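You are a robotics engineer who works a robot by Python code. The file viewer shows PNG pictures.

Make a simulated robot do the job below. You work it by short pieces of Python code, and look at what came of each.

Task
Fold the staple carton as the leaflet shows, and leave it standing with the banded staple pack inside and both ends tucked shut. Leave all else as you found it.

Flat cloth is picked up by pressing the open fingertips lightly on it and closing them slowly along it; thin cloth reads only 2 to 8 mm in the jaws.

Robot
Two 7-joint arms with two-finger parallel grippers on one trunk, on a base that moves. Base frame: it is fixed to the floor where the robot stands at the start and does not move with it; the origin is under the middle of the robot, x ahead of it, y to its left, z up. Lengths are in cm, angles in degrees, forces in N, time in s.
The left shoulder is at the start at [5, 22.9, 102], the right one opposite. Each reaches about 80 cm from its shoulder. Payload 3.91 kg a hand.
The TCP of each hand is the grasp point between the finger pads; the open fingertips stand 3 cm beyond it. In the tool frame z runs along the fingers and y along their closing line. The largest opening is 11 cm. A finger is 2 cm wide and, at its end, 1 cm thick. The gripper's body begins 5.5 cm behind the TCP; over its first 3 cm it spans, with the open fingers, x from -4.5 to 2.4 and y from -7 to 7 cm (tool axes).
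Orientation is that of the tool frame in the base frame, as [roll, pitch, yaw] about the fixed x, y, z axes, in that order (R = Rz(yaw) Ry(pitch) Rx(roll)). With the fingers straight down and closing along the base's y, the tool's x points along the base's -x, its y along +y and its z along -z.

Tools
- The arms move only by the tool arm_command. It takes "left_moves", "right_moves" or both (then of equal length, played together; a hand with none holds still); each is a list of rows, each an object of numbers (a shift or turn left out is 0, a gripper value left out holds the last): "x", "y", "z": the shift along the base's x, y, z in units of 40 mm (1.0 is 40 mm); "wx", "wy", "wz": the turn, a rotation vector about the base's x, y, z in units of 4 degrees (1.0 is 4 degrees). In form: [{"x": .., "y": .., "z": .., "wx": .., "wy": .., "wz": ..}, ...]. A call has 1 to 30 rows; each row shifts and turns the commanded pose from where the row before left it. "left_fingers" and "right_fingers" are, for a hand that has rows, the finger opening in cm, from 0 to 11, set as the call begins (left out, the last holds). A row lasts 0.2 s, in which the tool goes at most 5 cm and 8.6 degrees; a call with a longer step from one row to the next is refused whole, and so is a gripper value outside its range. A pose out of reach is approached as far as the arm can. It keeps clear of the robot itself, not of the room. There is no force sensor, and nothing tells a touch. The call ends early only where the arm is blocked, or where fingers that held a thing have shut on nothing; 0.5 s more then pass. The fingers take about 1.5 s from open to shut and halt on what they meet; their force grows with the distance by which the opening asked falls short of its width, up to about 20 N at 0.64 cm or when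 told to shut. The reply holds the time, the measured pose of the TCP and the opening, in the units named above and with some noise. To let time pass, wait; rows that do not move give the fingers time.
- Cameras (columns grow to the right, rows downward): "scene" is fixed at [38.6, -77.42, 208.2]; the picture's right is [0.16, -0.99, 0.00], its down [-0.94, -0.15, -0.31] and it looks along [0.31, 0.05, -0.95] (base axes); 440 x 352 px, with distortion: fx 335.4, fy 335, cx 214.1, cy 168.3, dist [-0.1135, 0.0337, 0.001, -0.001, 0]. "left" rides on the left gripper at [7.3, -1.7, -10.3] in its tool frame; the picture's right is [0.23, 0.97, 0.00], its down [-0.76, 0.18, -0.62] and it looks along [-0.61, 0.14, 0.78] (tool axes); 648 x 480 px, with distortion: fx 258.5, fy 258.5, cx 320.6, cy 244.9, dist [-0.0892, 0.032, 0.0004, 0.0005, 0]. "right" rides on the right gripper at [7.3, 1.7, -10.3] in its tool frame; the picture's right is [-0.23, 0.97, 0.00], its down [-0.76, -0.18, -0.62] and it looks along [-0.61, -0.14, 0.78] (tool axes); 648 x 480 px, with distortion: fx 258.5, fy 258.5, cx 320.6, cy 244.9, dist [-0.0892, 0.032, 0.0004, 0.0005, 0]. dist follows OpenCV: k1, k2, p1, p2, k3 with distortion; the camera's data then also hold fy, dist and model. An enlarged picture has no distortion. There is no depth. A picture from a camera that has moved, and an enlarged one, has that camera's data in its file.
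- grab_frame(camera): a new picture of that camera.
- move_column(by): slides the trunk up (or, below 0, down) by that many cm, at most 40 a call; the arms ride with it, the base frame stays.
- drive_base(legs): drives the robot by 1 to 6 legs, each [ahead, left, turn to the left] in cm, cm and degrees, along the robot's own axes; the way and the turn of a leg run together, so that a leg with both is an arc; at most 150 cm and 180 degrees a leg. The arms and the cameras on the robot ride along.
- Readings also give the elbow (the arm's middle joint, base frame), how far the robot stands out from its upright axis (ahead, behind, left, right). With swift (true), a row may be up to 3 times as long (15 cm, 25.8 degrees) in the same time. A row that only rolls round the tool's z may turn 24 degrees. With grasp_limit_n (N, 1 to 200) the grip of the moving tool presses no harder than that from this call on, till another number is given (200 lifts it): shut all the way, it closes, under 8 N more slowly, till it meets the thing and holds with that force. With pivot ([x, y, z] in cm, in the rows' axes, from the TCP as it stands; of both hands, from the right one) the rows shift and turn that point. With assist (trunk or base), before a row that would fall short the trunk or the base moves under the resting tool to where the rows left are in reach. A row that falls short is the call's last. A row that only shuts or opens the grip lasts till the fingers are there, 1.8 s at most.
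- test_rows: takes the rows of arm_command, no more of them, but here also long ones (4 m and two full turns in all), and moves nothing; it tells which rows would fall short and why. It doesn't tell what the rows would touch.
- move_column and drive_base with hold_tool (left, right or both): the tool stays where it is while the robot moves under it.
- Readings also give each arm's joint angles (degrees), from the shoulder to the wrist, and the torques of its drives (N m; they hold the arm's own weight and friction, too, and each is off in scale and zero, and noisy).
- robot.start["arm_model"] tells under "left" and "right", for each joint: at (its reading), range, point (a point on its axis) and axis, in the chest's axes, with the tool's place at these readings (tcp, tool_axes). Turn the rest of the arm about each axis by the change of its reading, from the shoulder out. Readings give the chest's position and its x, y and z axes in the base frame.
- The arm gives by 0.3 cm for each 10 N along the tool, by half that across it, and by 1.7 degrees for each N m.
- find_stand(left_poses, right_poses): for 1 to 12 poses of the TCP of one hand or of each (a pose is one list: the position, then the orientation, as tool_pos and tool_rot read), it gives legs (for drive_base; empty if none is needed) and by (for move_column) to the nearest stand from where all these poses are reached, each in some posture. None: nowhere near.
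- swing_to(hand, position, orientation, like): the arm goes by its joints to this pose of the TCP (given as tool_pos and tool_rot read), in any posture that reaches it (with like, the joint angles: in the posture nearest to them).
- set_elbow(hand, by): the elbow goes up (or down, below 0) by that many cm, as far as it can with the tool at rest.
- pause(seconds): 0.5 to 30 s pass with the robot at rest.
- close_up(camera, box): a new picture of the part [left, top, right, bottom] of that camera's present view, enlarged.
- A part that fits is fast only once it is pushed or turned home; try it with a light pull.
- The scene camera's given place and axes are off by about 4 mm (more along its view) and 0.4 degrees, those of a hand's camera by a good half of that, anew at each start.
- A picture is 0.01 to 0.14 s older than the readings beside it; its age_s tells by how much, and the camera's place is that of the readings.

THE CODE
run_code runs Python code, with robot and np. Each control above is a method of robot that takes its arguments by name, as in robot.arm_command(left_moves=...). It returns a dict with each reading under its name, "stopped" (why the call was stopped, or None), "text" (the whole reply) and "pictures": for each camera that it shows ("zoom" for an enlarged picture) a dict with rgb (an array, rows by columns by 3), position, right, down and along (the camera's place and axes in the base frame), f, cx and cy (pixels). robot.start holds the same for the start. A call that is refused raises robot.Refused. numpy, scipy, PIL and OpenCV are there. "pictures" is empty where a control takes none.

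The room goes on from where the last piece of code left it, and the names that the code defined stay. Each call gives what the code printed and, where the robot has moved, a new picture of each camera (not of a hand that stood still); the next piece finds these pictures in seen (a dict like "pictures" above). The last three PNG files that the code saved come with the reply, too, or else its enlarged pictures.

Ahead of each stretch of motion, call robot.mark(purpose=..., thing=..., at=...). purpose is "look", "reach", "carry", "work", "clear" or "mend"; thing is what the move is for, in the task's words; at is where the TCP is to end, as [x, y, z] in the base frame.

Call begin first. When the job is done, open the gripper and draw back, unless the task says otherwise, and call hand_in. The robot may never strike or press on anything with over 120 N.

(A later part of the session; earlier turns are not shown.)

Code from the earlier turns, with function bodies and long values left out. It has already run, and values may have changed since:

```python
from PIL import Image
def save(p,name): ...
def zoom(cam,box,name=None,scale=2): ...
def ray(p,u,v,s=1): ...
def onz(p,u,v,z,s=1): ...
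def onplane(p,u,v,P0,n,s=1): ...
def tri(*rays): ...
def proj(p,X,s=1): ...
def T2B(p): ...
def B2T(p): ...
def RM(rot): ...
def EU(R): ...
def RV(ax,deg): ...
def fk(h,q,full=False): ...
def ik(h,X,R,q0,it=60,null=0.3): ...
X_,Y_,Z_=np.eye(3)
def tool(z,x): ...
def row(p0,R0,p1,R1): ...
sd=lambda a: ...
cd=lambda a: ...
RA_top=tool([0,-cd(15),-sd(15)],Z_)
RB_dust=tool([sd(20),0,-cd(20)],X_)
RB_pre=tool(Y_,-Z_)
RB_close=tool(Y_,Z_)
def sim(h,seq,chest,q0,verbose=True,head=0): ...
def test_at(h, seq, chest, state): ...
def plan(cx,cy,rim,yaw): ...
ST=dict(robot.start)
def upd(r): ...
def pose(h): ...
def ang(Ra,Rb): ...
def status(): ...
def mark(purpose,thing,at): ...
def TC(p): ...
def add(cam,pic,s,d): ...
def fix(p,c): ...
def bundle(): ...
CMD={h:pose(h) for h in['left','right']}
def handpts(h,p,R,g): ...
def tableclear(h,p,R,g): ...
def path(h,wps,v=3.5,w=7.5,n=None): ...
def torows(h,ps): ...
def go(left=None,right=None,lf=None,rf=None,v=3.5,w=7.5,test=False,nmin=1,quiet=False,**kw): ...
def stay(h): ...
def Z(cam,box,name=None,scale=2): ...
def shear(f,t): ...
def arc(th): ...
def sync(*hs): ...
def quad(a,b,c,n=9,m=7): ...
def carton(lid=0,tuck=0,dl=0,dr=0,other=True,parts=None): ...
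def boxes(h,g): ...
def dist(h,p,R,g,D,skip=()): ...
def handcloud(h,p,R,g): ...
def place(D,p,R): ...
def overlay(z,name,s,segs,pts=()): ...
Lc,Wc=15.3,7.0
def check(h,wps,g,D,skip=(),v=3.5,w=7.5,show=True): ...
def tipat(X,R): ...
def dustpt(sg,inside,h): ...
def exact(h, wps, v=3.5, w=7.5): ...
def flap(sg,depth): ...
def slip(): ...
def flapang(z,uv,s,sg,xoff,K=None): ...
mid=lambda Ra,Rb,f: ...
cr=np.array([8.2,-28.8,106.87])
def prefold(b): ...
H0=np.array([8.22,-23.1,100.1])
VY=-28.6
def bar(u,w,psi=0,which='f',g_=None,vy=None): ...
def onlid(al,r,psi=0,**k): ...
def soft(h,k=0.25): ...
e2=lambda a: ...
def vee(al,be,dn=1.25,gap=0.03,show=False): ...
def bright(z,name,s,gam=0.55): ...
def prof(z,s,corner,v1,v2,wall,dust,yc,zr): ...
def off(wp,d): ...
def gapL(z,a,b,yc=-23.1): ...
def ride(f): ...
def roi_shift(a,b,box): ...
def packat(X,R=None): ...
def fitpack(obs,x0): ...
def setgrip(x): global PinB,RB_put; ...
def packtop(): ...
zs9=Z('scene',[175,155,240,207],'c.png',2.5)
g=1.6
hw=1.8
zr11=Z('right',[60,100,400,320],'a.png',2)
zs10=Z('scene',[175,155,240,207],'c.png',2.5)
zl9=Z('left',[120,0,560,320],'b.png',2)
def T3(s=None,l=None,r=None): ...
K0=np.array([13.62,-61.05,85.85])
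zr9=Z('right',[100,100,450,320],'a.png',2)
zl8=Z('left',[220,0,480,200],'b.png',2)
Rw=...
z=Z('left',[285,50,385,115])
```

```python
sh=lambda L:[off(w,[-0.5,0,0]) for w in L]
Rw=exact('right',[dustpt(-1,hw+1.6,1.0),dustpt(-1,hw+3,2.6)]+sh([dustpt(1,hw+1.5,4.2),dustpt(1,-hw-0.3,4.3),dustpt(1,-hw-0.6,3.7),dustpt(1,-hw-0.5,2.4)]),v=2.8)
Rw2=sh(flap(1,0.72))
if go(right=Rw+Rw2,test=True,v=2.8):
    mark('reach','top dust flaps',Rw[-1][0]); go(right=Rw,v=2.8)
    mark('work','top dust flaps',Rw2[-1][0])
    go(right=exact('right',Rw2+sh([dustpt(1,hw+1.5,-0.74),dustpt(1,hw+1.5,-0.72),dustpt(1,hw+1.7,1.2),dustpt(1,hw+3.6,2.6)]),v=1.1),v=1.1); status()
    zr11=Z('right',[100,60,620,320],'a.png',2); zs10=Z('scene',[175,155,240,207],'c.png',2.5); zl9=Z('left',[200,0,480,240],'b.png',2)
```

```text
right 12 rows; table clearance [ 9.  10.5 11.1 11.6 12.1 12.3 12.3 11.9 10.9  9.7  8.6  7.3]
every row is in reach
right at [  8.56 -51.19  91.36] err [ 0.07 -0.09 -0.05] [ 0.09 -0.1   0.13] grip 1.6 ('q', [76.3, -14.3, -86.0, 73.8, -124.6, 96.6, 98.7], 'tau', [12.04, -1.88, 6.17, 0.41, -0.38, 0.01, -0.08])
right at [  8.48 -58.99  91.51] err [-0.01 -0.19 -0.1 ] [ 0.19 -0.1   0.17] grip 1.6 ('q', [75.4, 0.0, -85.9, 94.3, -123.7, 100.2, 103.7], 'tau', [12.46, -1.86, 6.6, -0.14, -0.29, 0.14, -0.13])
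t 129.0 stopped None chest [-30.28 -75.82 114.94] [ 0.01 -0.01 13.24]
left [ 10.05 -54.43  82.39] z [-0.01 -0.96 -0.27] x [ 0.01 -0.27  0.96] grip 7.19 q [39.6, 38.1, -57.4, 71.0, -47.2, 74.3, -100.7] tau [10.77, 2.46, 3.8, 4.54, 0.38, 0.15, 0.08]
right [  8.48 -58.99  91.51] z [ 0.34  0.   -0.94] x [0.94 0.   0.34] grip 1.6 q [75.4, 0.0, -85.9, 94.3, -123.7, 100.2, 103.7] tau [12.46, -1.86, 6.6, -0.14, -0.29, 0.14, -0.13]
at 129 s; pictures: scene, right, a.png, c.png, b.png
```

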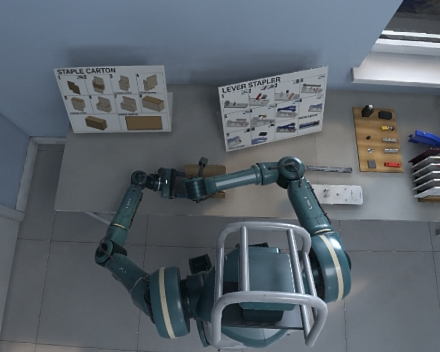

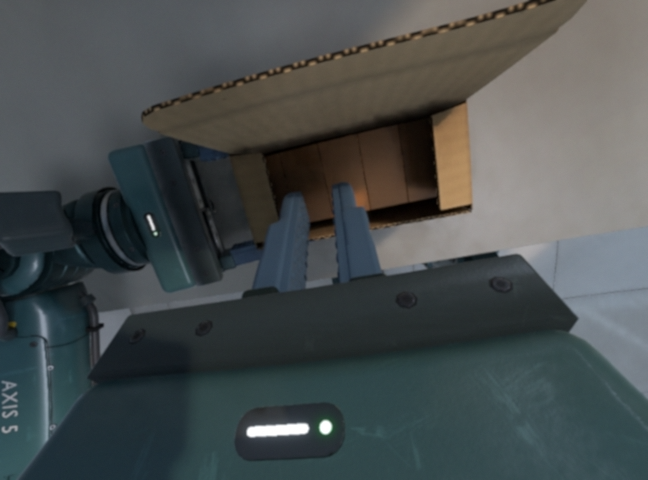

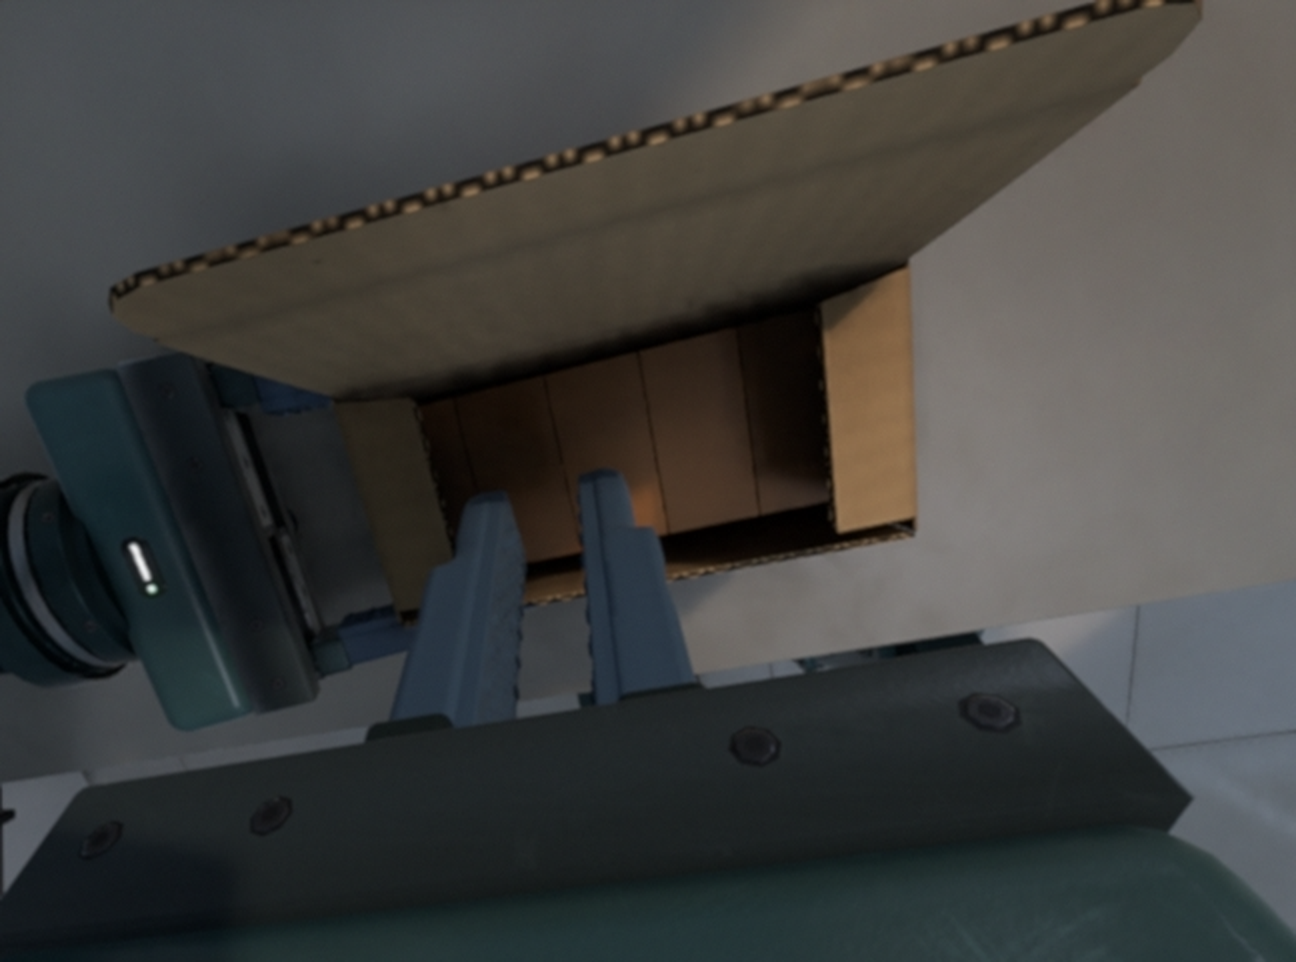

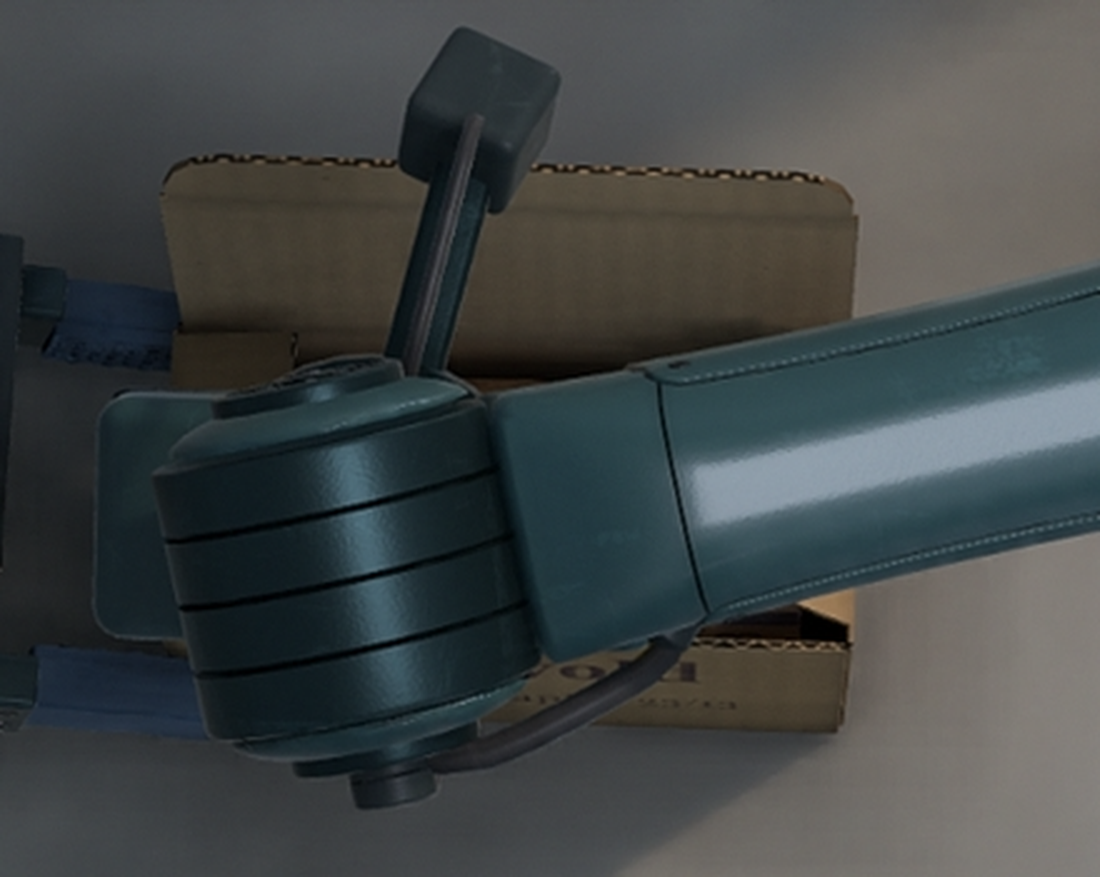

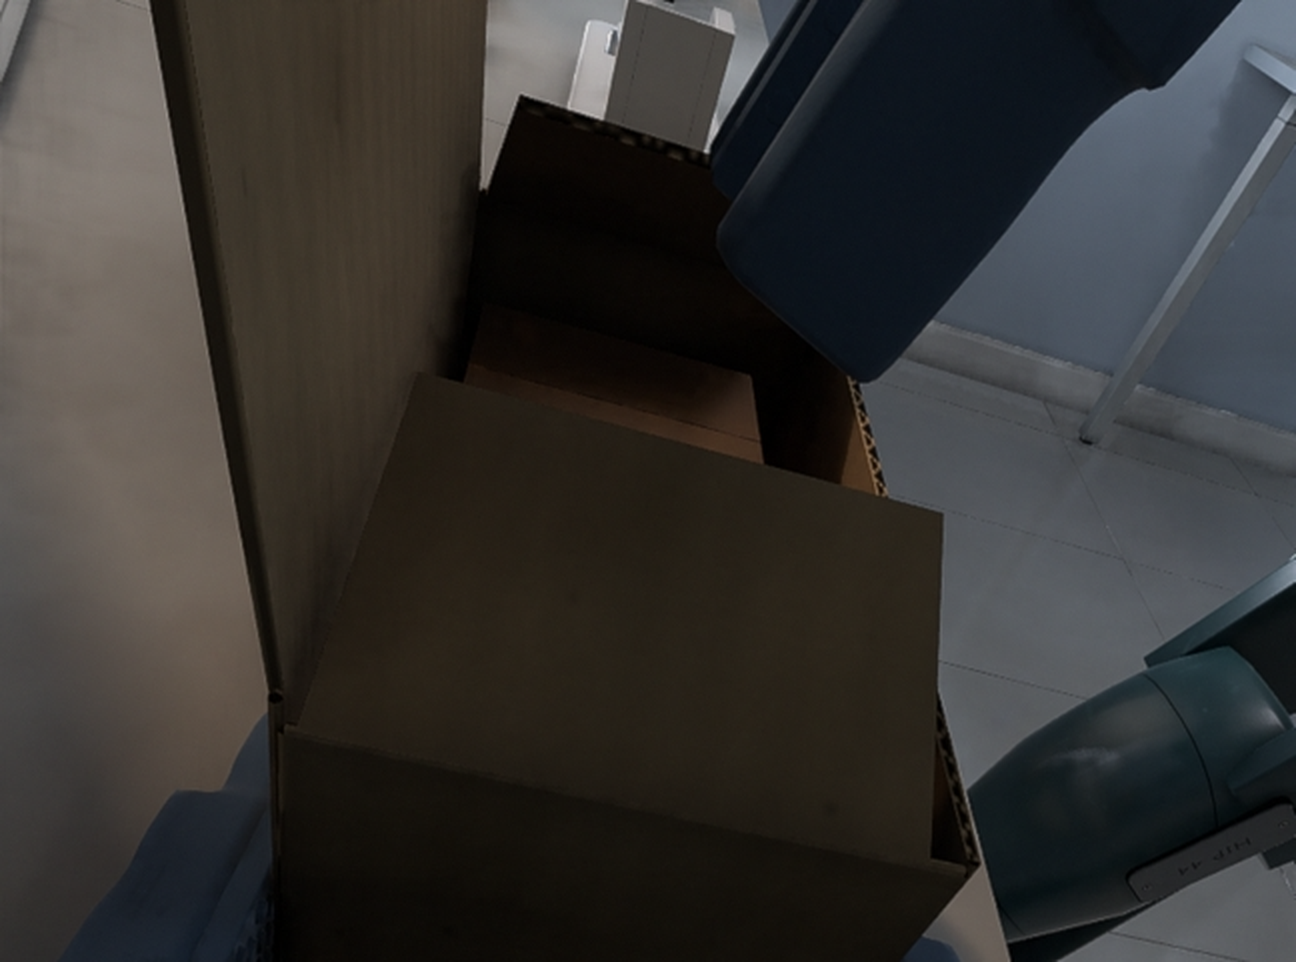

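```python
status()
print(RB_pre,RB_close,RB_dust,RA_top,H0,VY,cr,g,hw)
```

```text
t 129.0 stopped None chest [-30.28 -75.82 114.94] [ 0.01 -0.01 13.24]
left [ 10.05 -54.43  82.39] z [-0.01 -0.96 -0.27] x [ 0.01 -0.27  0.96] grip 7.19 q [39.6, 38.1, -57.4, 71.0, -47.2, 74.3, -100.7] tau [10.77, 2.46, 3.8, 4.54, 0.38, 0.15, 0.08]
right [  8.48 -58.99  91.51] z [ 0.34  0.   -0.94] x [0.94 0.   0.34] grip 1.6 q [75.4, 0.0, -85.9, 94.3, -123.7, 100.2, 103.7] tau [12.46, -1.86, 6.6, -0.14, -0.29, 0.14, -0.13]
[[-0. -1.  0.]
 [-0.  0.  1.]
 [-1.  0.  0.]] [[0. 1. 0.]
 [0. 0. 1.]
 [1. 0. 0.]] [[ 0.94  0.    0.34]
 [ 0.   -1.    0.  ]
 [ 0.34  0.   -0.94]] [[ 0.   -1.    0.  ]
 [-0.26 -0.   -0.97]
 [ 0.97  0.   -0.26]] [  8.22 -23.1  100.1 ] -28.6 [  8.2  -28.8  106.87] 1.6 1.8
at 129 s; pictures: none, as the robot has not moved
```

```python
zl=Z('left',[200,0,480,240],'l.png',2)
zs=Z('scene',[175,155,240,207],'s.png',2.5)
r=robot.grab_frame(camera='right');Image.fromarray(r['pictures']['right']['rgb']).resize((1296,960)).save('r.png')
```

```text
at 129 s; pictures: l.png, s.png, r.png
```

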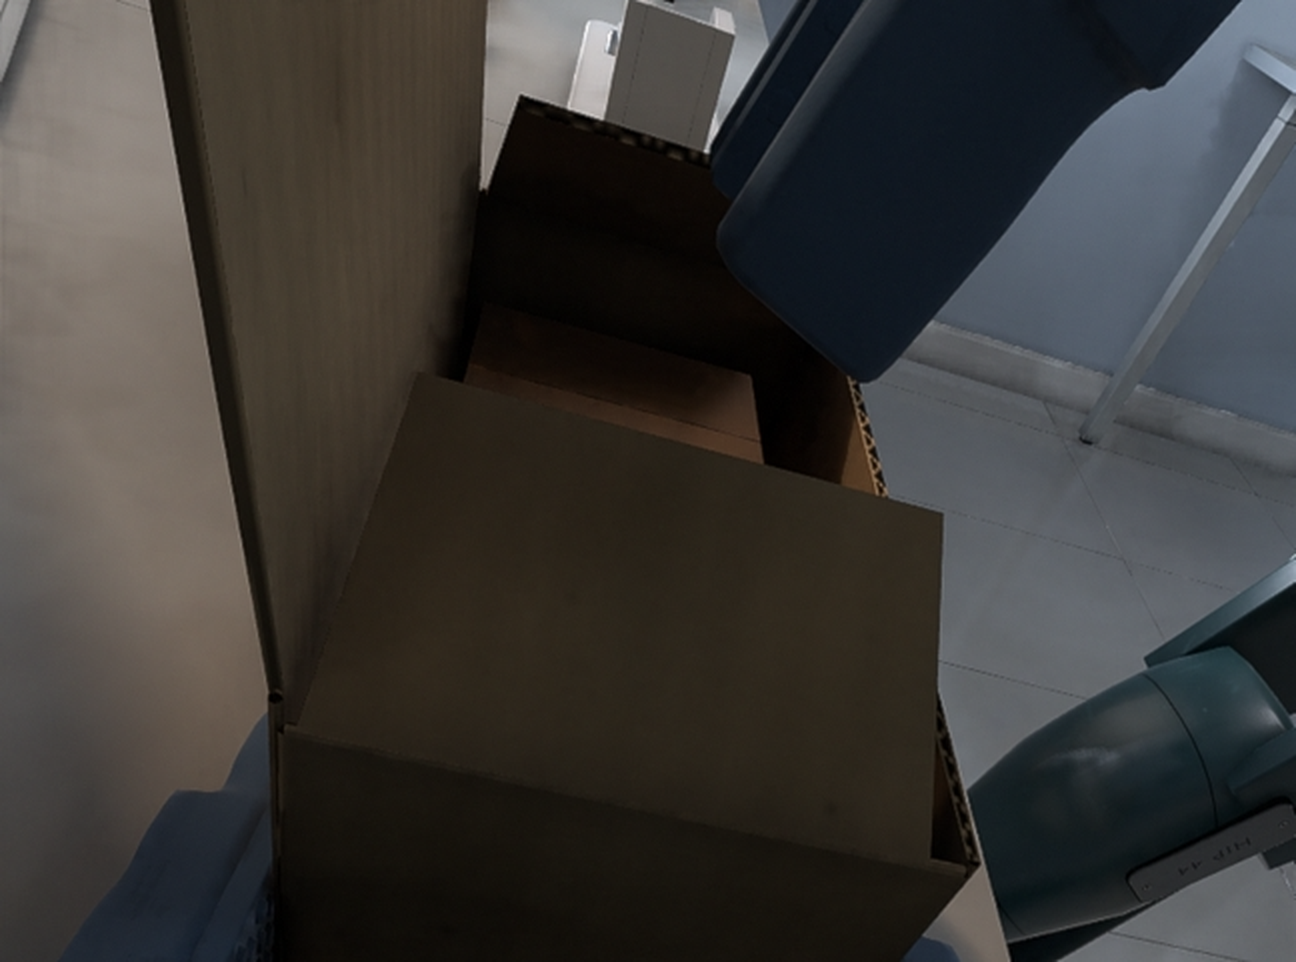

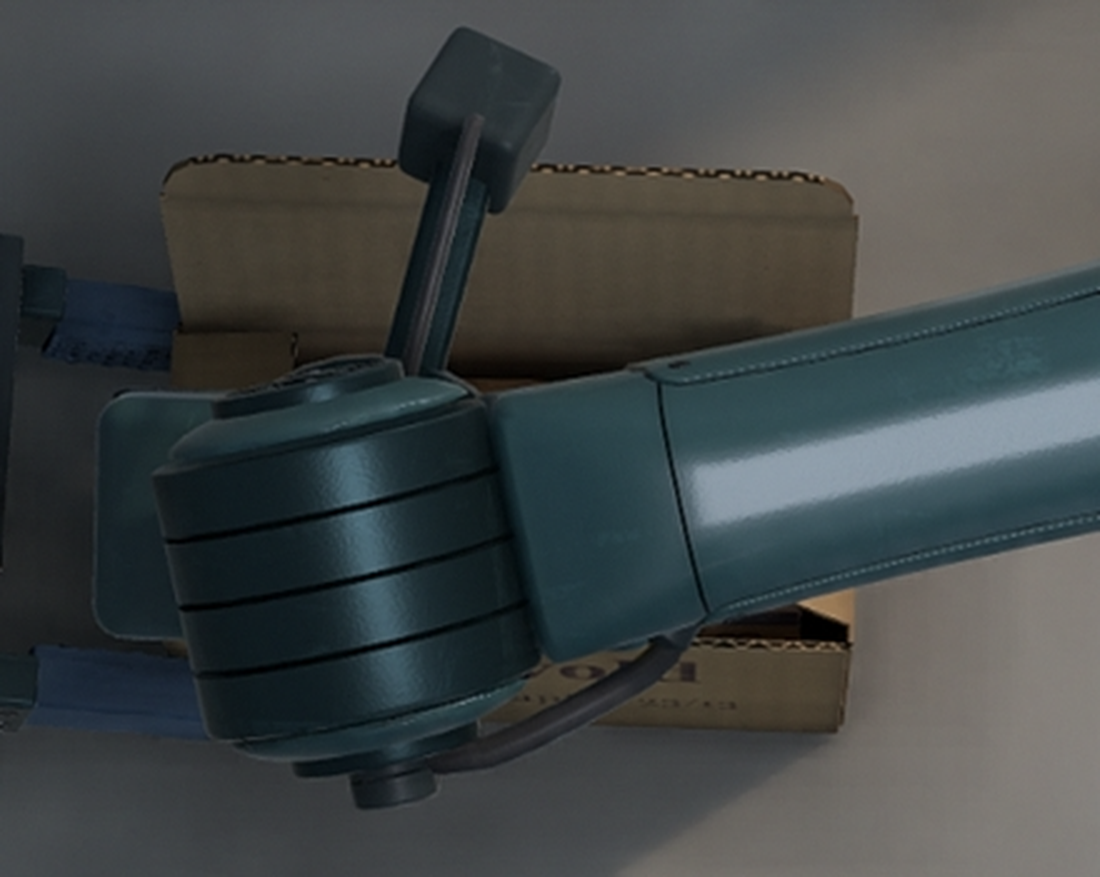

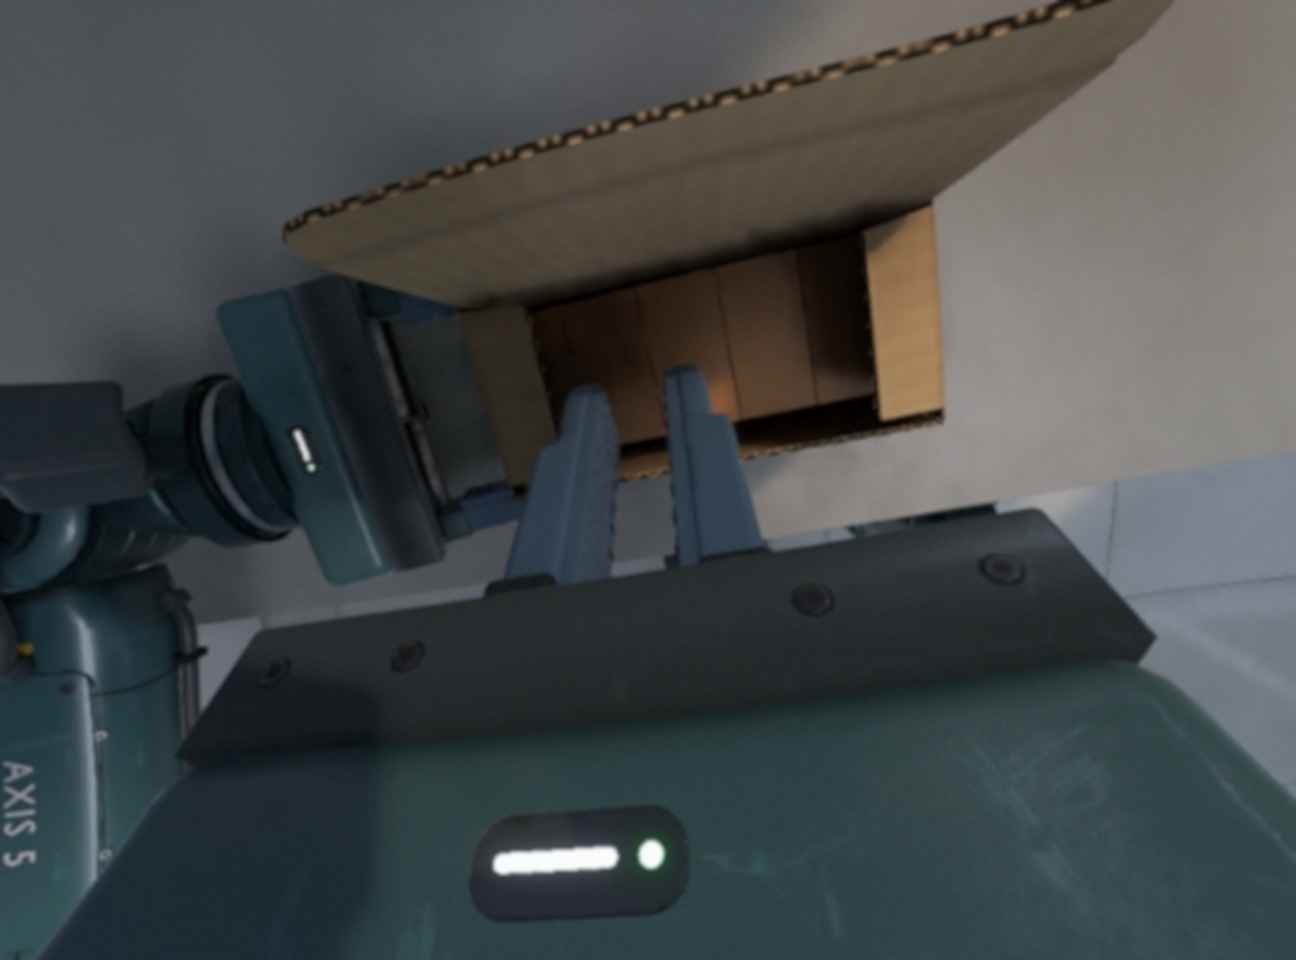

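```python
H0=np.array([13.62,-61.05,86.08]);VY=-66.55;cr=np.array([14.42,-66.75,92.84]);g=3.0
lean=6.8
soft('right')
p0,R0=prefold(-lean)
wpA=[(K0+[-5,-8.5,8.3],mid(RB_dust,R0,.35)),(K0+[-1.6,-11.8,8.6],mid(RB_dust,R0,.75)),(np.array([p0[0],K0[1]-Lc/2-4.2,p0[2]]),R0)]
D=place(carton(-lean,0,55,55,other=False),K0+[0,0,0.2],np.eye(3))
print(check('right',wpA,3.0,D))
print(go(right=wpA,rf=3.0,test=True))
wpAll=wpA+[(p0,R0)]+[prefold(b-lean) for b in (26,52,78,104)]
print(go(right=wpAll,test=True))
print(ST.keys())
print(B2T(ST['right_elbow']) if 'right_elbow' in ST else None)
```

```text
[1.85, 2.02, 1.36, 1.74, 2.56, 3.46, 3.51, 2.88, 2.31, 1.89, 1.76, 1.46, 1.11, 1.04, 0.77, 0.69, 0.94, 1.32, 1.91] (0.69, 'tip-', 'tuck') other hand (6.56, 'tip-', 'lefttip+')
(0.69, 6.56)
right 19 rows; table clearance [10.8 11.1 11.4 11.8 12.  12.3 12.5 12.6 12.7 12.8 13.1 13.1 11.9 10.9  9.9  9.   8.3  7.6  6.9]
every row is in reach
True
right 34 rows; table clearance [10.9 11.2 11.6 12.  12.3 12.6 12.8 12.9 13.  13.2 13.4 12.6 11.4 10.3  9.3  8.5  7.9  7.1  6.9  6.9  6.8  6.5  6.2  6.2  6.2  6.4  6.8  7.3  7.9
  8.3  8.1  8.   8.   7.3]
every row is in reach
True
dict_keys(['stopped', 'text', 'clock', 'left_tool_pos', 'left_tool_rot', 'left_grip_width', 'left_joint angles', 'left_joint torques', 'left_elbow', 'right_tool_pos', 'right_tool_rot', 'right_grip_width', 'right_joint angles', 'right_joint torques', 'right_elbow', 'trunk travel left (down, up)', 'robot x, y, heading', 'stands out', 'chest position', 'chest axes', 'pictures', 'arm_model', "left joints allow a turn about the tool's z of", "right joints allow a turn about the tool's z of", 'stopped in row 4 (right hand)', 'stopped in row 1 (right hand)'])
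[  8.6  -87.96 107.19]
at 129 s; pictures: scene
```

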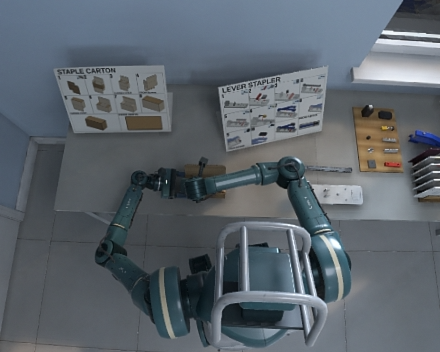

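```python
am=robot.start['arm_model']['right']
Cp=np.array(ST['chest position']);Ca=np.array(ST['chest axes']).T
Sh=B2T(Cp+Ca@np.array(am['point'][1]))
L1=np.linalg.norm(np.array(am['point'][3])-am['point'][1]);L2=np.linalg.norm(np.array(am['point'][5])-am['point'][3])
print(Sh,L1,L2)
for name,(p,R) in [('pre out',wpA[-1]),('pre in',(p0,R0)),('closed',onlid(0,6.3,-2))]:
    W=p-19*R[:,2];d=np.linalg.norm(W-Sh);a=(L1**2-L2**2+d*d)/(2*d);rr=np.sqrt(L1**2-a*a);e=(W-Sh)/d
    u=np.array([0,0,1.])-e*e[2];u/=np.linalg.norm(u);v=np.cross(e,u)
    print(name,'wrist',W,[ (k,np.round(Sh+a*e+rr*(cd(k)*u+sd(k)*v),0).tolist()) for k in (0,30,60,90,120,150)])
```

```text
[-20.16 -96.96 114.94] 31.06360410512599 30.063795502231585
pre out wrist [ 14.62 -91.9   94.48] [(0, [9.0, -93.0, 124.0]), (30, [9.0, -104.0, 121.0]), (60, [6.0, -113.0, 114.0]), (90, [1.0, -117.0, 104.0]), (120, [-5.0, -115.0, 94.0]), (150, [-10.0, -107.0, 87.0])]
pre in wrist [ 14.62 -85.75  94.48] [(0, [8.0, -88.0, 124.0]), (30, [10.0, -99.0, 121.0]), (60, [9.0, -108.0, 114.0]), (90, [5.0, -112.0, 104.0]), (120, [-1.0, -111.0, 95.0]), (150, [-8.0, -105.0, 88.0])]
closed wrist [  5.79 -85.55  87.12] [(0, [8.0, -84.0, 117.0]), (30, [11.0, -96.0, 115.0]), (60, [9.0, -106.0, 109.0]), (90, [3.0, -112.0, 100.0]), (120, [-6.0, -113.0, 92.0]), (150, [-15.0, -107.0, 86.0])]
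at 129 s; pictures: none, as the robot has not moved
```

```python
wpA=[(K0+[-5,-8.7,8.3],mid(RB_dust,R0,.35)),(K0+[-1.8,-12.1,8.6],mid(RB_dust,R0,.75)),(np.array([p0[0],K0[1]-Lc/2-4.2,p0[2]]),R0)]
print(check('right',wpA,2.6,D))
mark('reach','top tuck flap',p0)
go(right=wpA,rf=2.6)
status();print(B2T(ST['right_elbow']))
zr=Z('right',[160,60,480,340],'r.png',2)
zs=Z('scene',[195,155,260,207],'s.png',2.5)
```

```text
[2.04, 2.15, 1.44, 1.77, 2.61, 3.48, 3.61, 3.02, 2.55, 2.24, 2.17, 1.82, 1.59, 1.54, 1.23, 0.89, 1.06, 1.26, 1.76] (0.89, 'tip-', 'tuck') other hand (6.61, 'tip-', 'lefttip+')
(0.89, 6.61)
right at [ 14.58 -72.77  94.51] err [-0.04  0.13  0.03] [ 0.06 -0.1  -0.1 ] grip 2.61 ('q', [17.1, 37.1, -29.7, 104.0, -58.1, 44.9, 109.4], 'tau', [8.11, 3.68, 4.92, 3.66, 0.62, -0.26, -0.06])
t 133.2 stopped None chest [-30.27 -75.81 114.94] [ 0.01 -0.01 13.24]
left [ 10.05 -54.42  82.39] z [-0.01 -0.96 -0.27] x [ 0.01 -0.27  0.96] grip 7.19 q [39.6, 38.1, -57.4, 71.0, -47.2, 74.3, -100.7] tau [10.37, 2.27, 3.95, 4.22, 0.52, 0.24, -0.01]
right [ 14.58 -72.77  94.51] z [0. 1. 0.] x [-0.12  0.   -0.99] grip 2.61 q [17.1, 37.1, -29.7, 104.0, -58.1, 44.9, 109.4] tau [8.11, 3.68, 4.92, 3.66, 0.62, -0.26, -0.06]
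[  -7.25 -112.38   91.41]
at 133 s; pictures: scene, right, r.png, s.png
```

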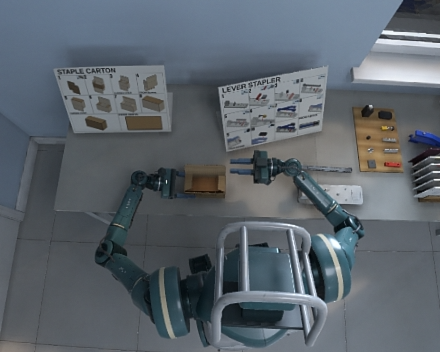

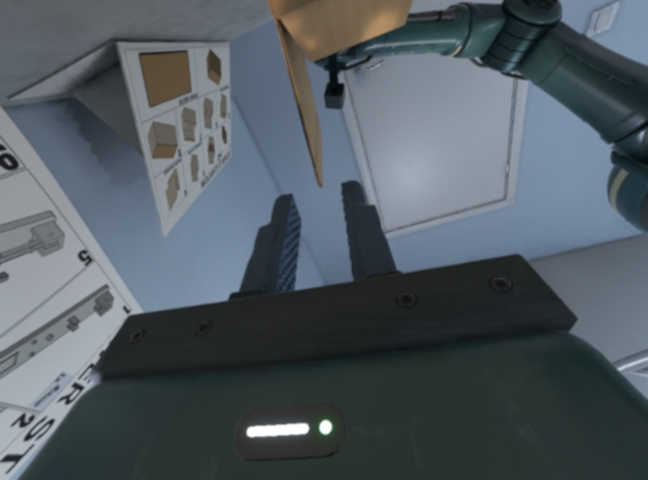

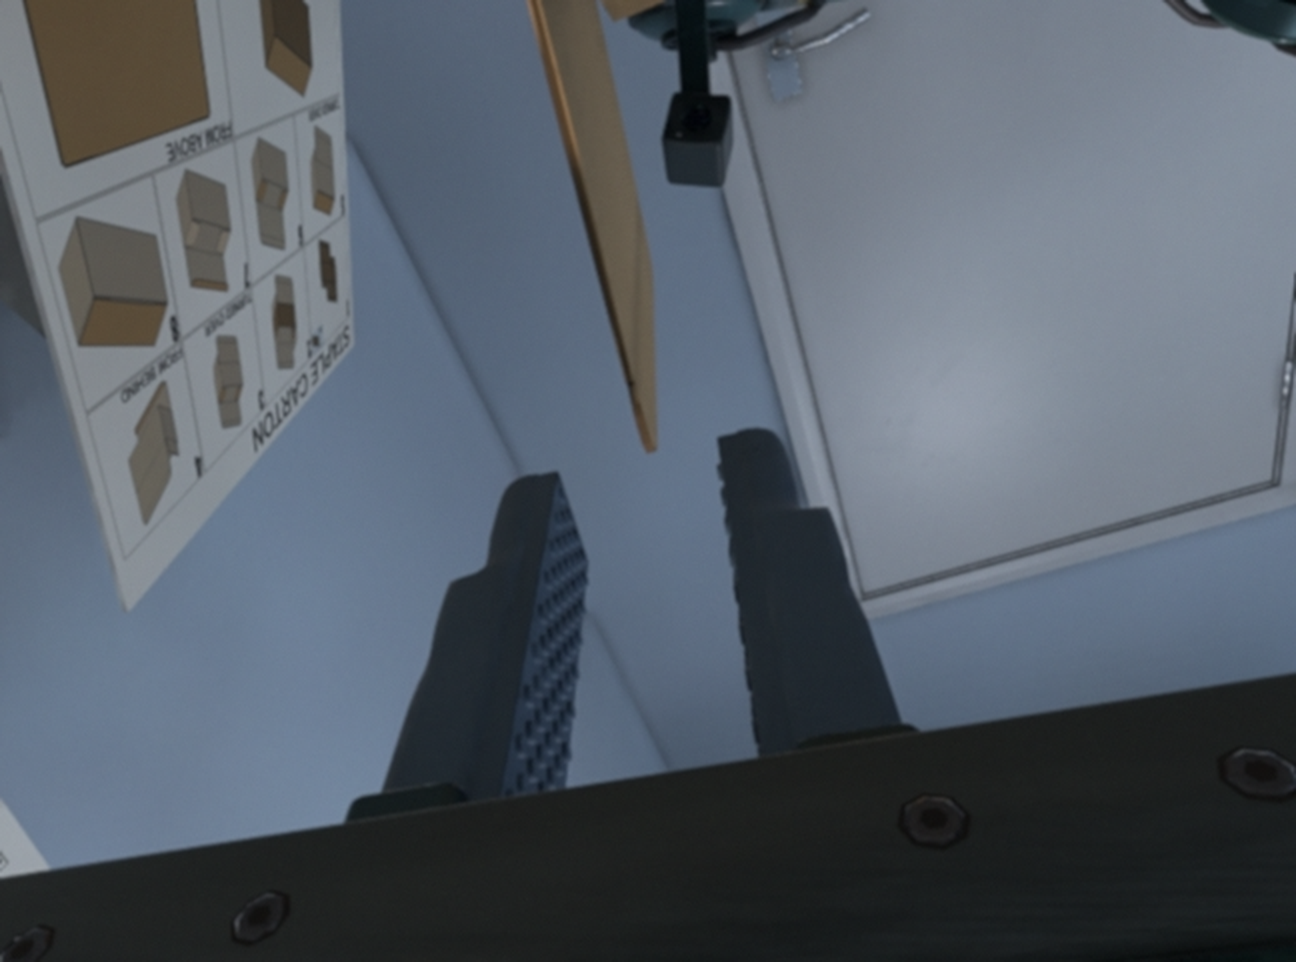

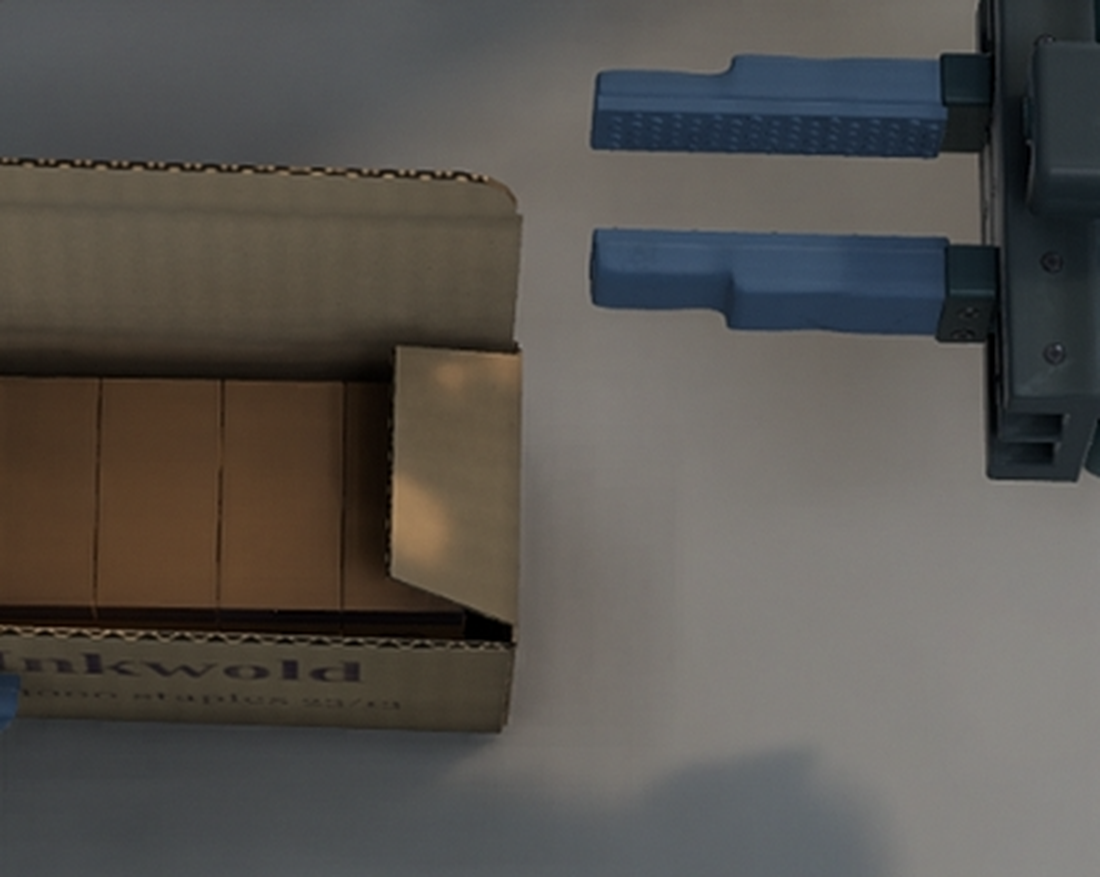

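```python
print('crease',onplane(zr,630,384,[0,-68.58,0],Y_,2),'end',onplane(zr,651,452,[0,-68.0,0],Y_,2),'lid pt',onplane(zr,535,0,[0,-68.58,0],Y_,2))
print(tri(ray(zr,630,384,2),ray(zs,522,215,2.5)))
zr2=Z('right',[240,0,420,130],None,2);bright(zr2,'r.png',2,0.7)
zq=robot.close_up(camera='right',box=[110,30,240,240])['pictures']['zoom']
Image.fromarray(zq['rgb']).rotate(180).resize((zq['rgb'].shape[1]*3,zq['rgb'].shape[0]*2),Image.LANCZOS).save('leaf.png')
```

```text
crease [ 14.45 -68.58  92.84] end [ 14.64 -68.    94.46] lid pt [ 13.76 -68.58  87.34]
(array([ 14.52, -68.57,  92.87]), [0.07, 0.07])
at 133 s; pictures: r.png, leaf.png
```

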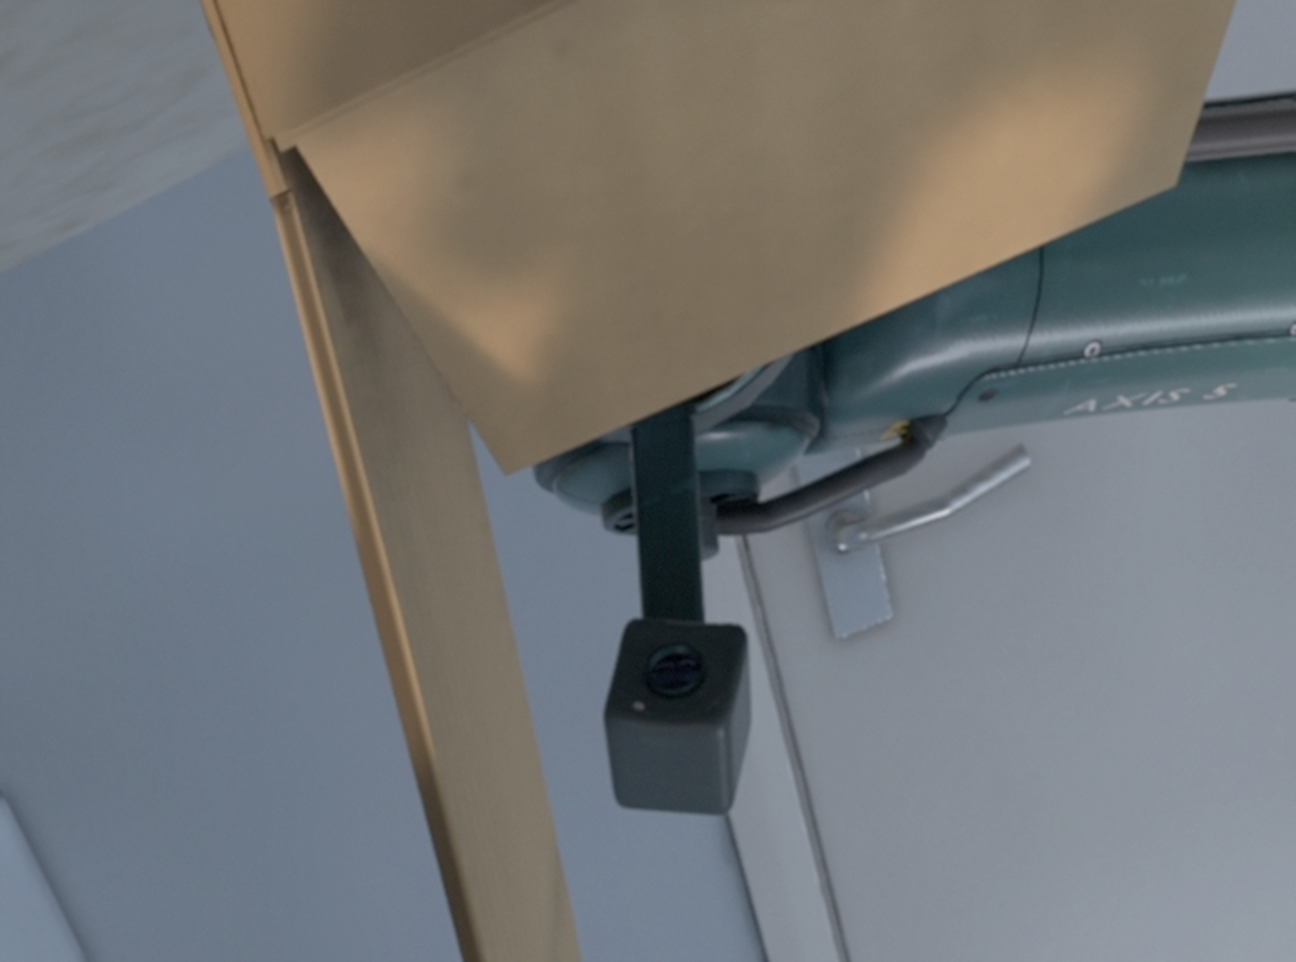

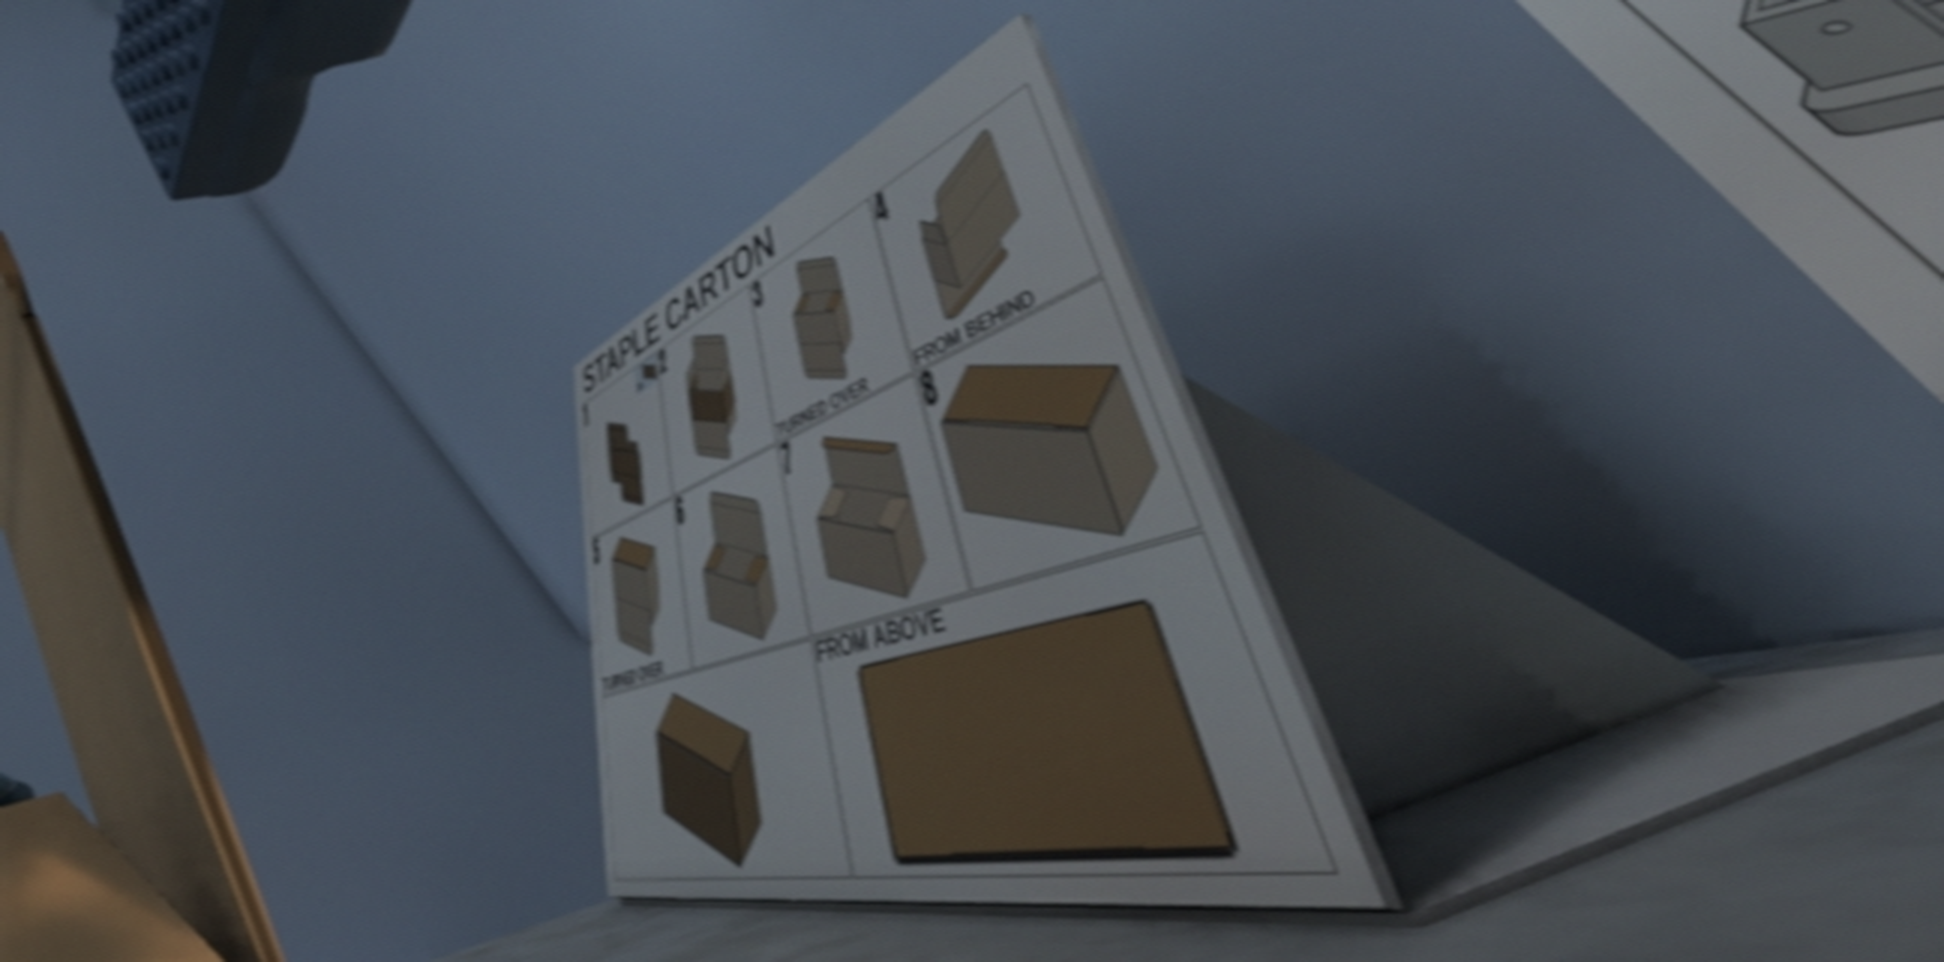

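```python
print('hinge',onplane(zr2,283,196,[0,-68.58,0],Y_,2),'dust root',onplane(zr2,297,147,[0,-68.7,0],Y_,2))
print('dust tip far',tri(ray(zr2,507,474,2),ray(zs,397,347,2.5)),'near',tri(ray(zr2,1176,185,2),ray(zs,391,577,2.5)))
cr=np.array([14.44,-66.75,92.84]);lean=7.0
soft('right')
p0,R0=prefold(-lean)
go(right=[(p0,R0)],rf=1.6)
go(right=stay('right'),rf=0)
zr=Z('right',[220,60,420,260],'r.png',2)
```

```text
hinge [ 13.63 -68.58  86.15] dust root [ 13.44 -68.7   85.99]
dust tip far (array([ 12.98, -65.99,  88.01]), [0.04, 0.04]) near (array([  7.71, -66.  ,  88.07]), [0.01, 0.01])
right at [ 14.47 -66.83  94.84] err [-0.17 -0.08  0.36] [ 0.06 -0.3  -0.1 ] grip 1.61 ('q', [23.9, 30.6, -38.0, 101.3, -64.6, 38.9, 113.9], 'tau', [8.78, 1.96, 4.98, 3.86, 0.59, -0.36, -0.04])
right at [ 14.46 -66.84  94.84] err [-0.18 -0.09  0.36] [ 0.05 -0.    0.1 ] grip 0.16 ('q', [23.9, 30.8, -38.1, 101.4, -64.6, 38.7, 114.4], 'tau', [9.0, 1.99, 4.99, 4.07, 0.61, -0.34, -0.09])
at 135 s; pictures: scene, right, r.png
```

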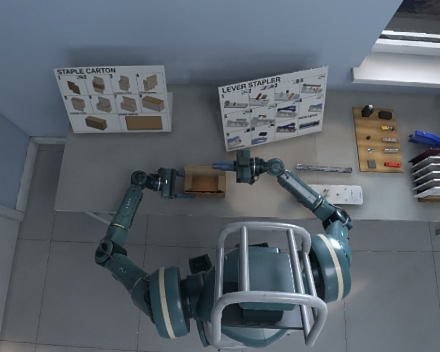

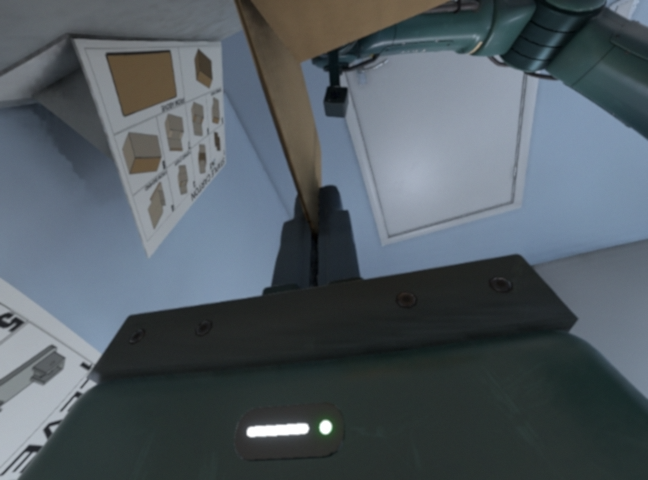

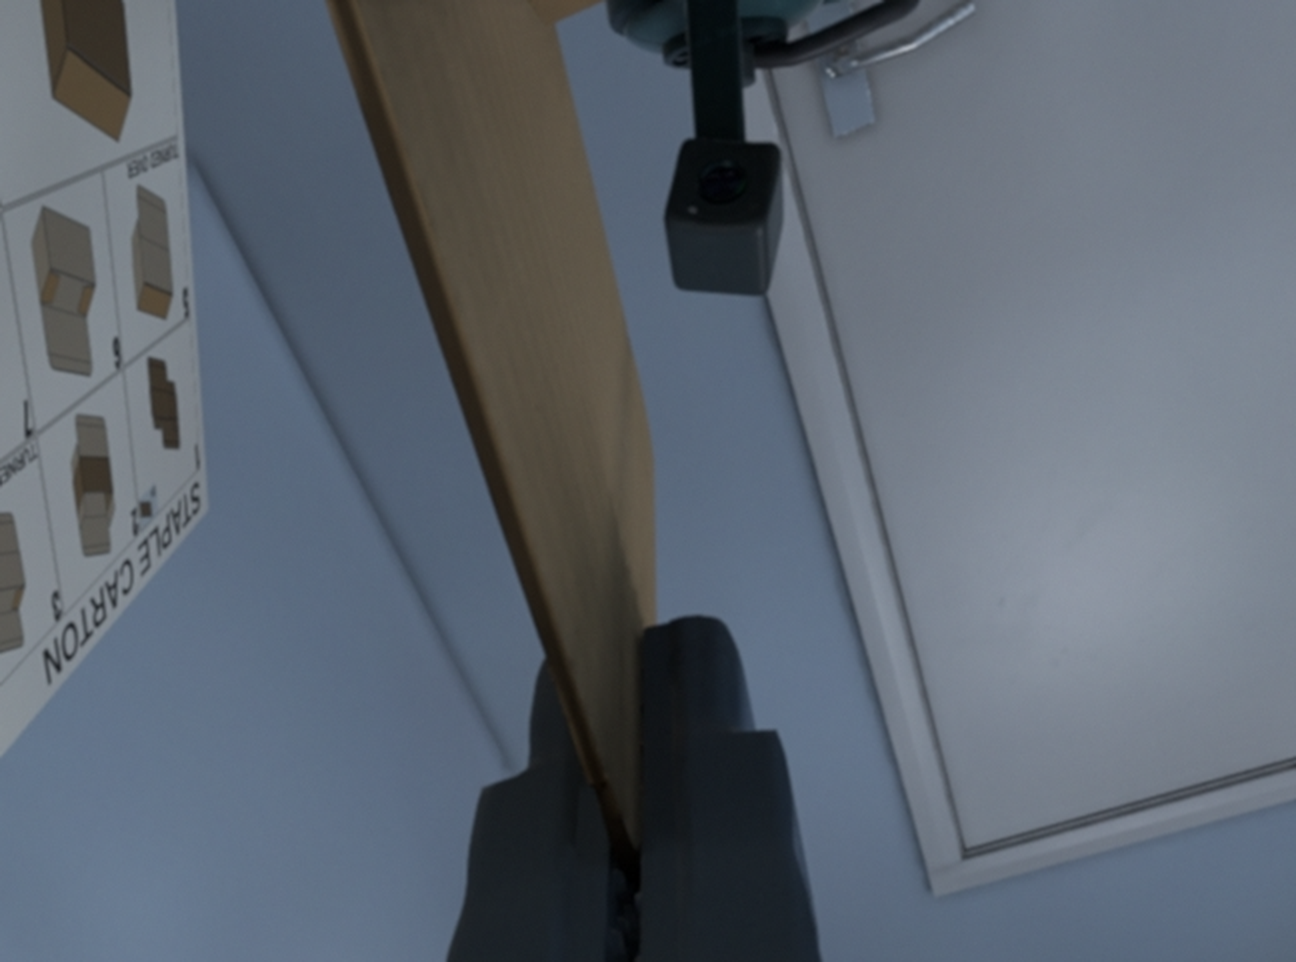

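```python
c_=onplane(zr,602,787,[0,-68.58,0],Y_,2);print(c_)
sync('right');pg,Rg=CMD['right'];print(pg,Rg.T@(c_-pg))
crx=np.array([pg[0]-2.0*sd(7),pg[1],92.86]);print(crx)
def pf2(b): R=RV(Y_,-b);return (crx+R@(pg-crx),R@Rg)
wps=[pf2(b) for b in np.linspace(13,105,8)]
print(go(right=wps,test=True))
```

```text
[ 14.42 -68.58  92.73]
[ 14.46 -66.84  94.84] [ 2.1  -0.22 -1.74]
[ 14.22 -66.84  92.86]
right 14 rows; table clearance [7.2 6.8 6.6 6.5 6.6 6.7 7.1 7.6 8.2 8.4 8.2 8.1 8.  7.2]
every row is in reach
True
at 135 s; pictures: scene
```

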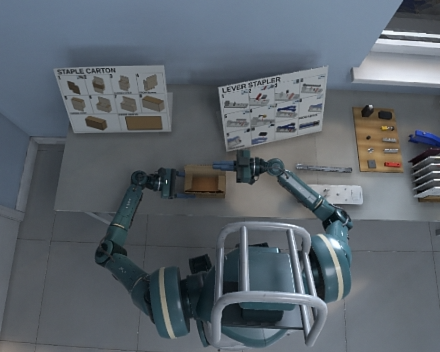

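```python
crx=pg+Rg@np.array([2.05,-0.04,0]);print(crx)
wps=[pf2(b) for b in np.linspace(13,104,8)]
mark('work','top tuck flap',wps[-1][0])
go(right=wps)
status()
zr=Z('right',[220,120,420,300],'r.png',2)
zl=Z('left',[200,0,480,240],'l.png',2)
```

```text
[ 14.25 -66.84  92.8 ]
right at [ 12.26 -66.68  92.59] err [0.04 0.16 0.08] [ 0.2  -0.5   0.03] grip 0.13 ('q', [13.4, 22.3, -27.3, 103.3, -76.6, 47.4, 11.7], 'tau', [5.39, 1.6, 3.16, 1.6, -0.16, 0.03, -0.11])
t 137.8 stopped None chest [-30.3  -75.74 114.82] [ 0.01 -0.03 13.24]
left [ 10.06 -54.44  82.39] z [-0.   -0.96 -0.27] x [ 0.01 -0.27  0.96] grip 7.19 q [39.6, 38.2, -57.4, 71.2, -47.1, 74.1, -100.4] tau [10.75, 2.66, 3.5, 4.72, 0.3, 0.45, 0.0]
right [ 12.26 -66.68  92.59] z [-0.  1.  0.] x [0.99 0.   0.13] grip 0.13 q [13.4, 22.3, -27.3, 103.3, -76.6, 47.4, 11.7] tau [5.39, 1.6, 3.16, 1.6, -0.16, 0.03, -0.11]
at 138 s; pictures: scene, right, r.png, l.png
```

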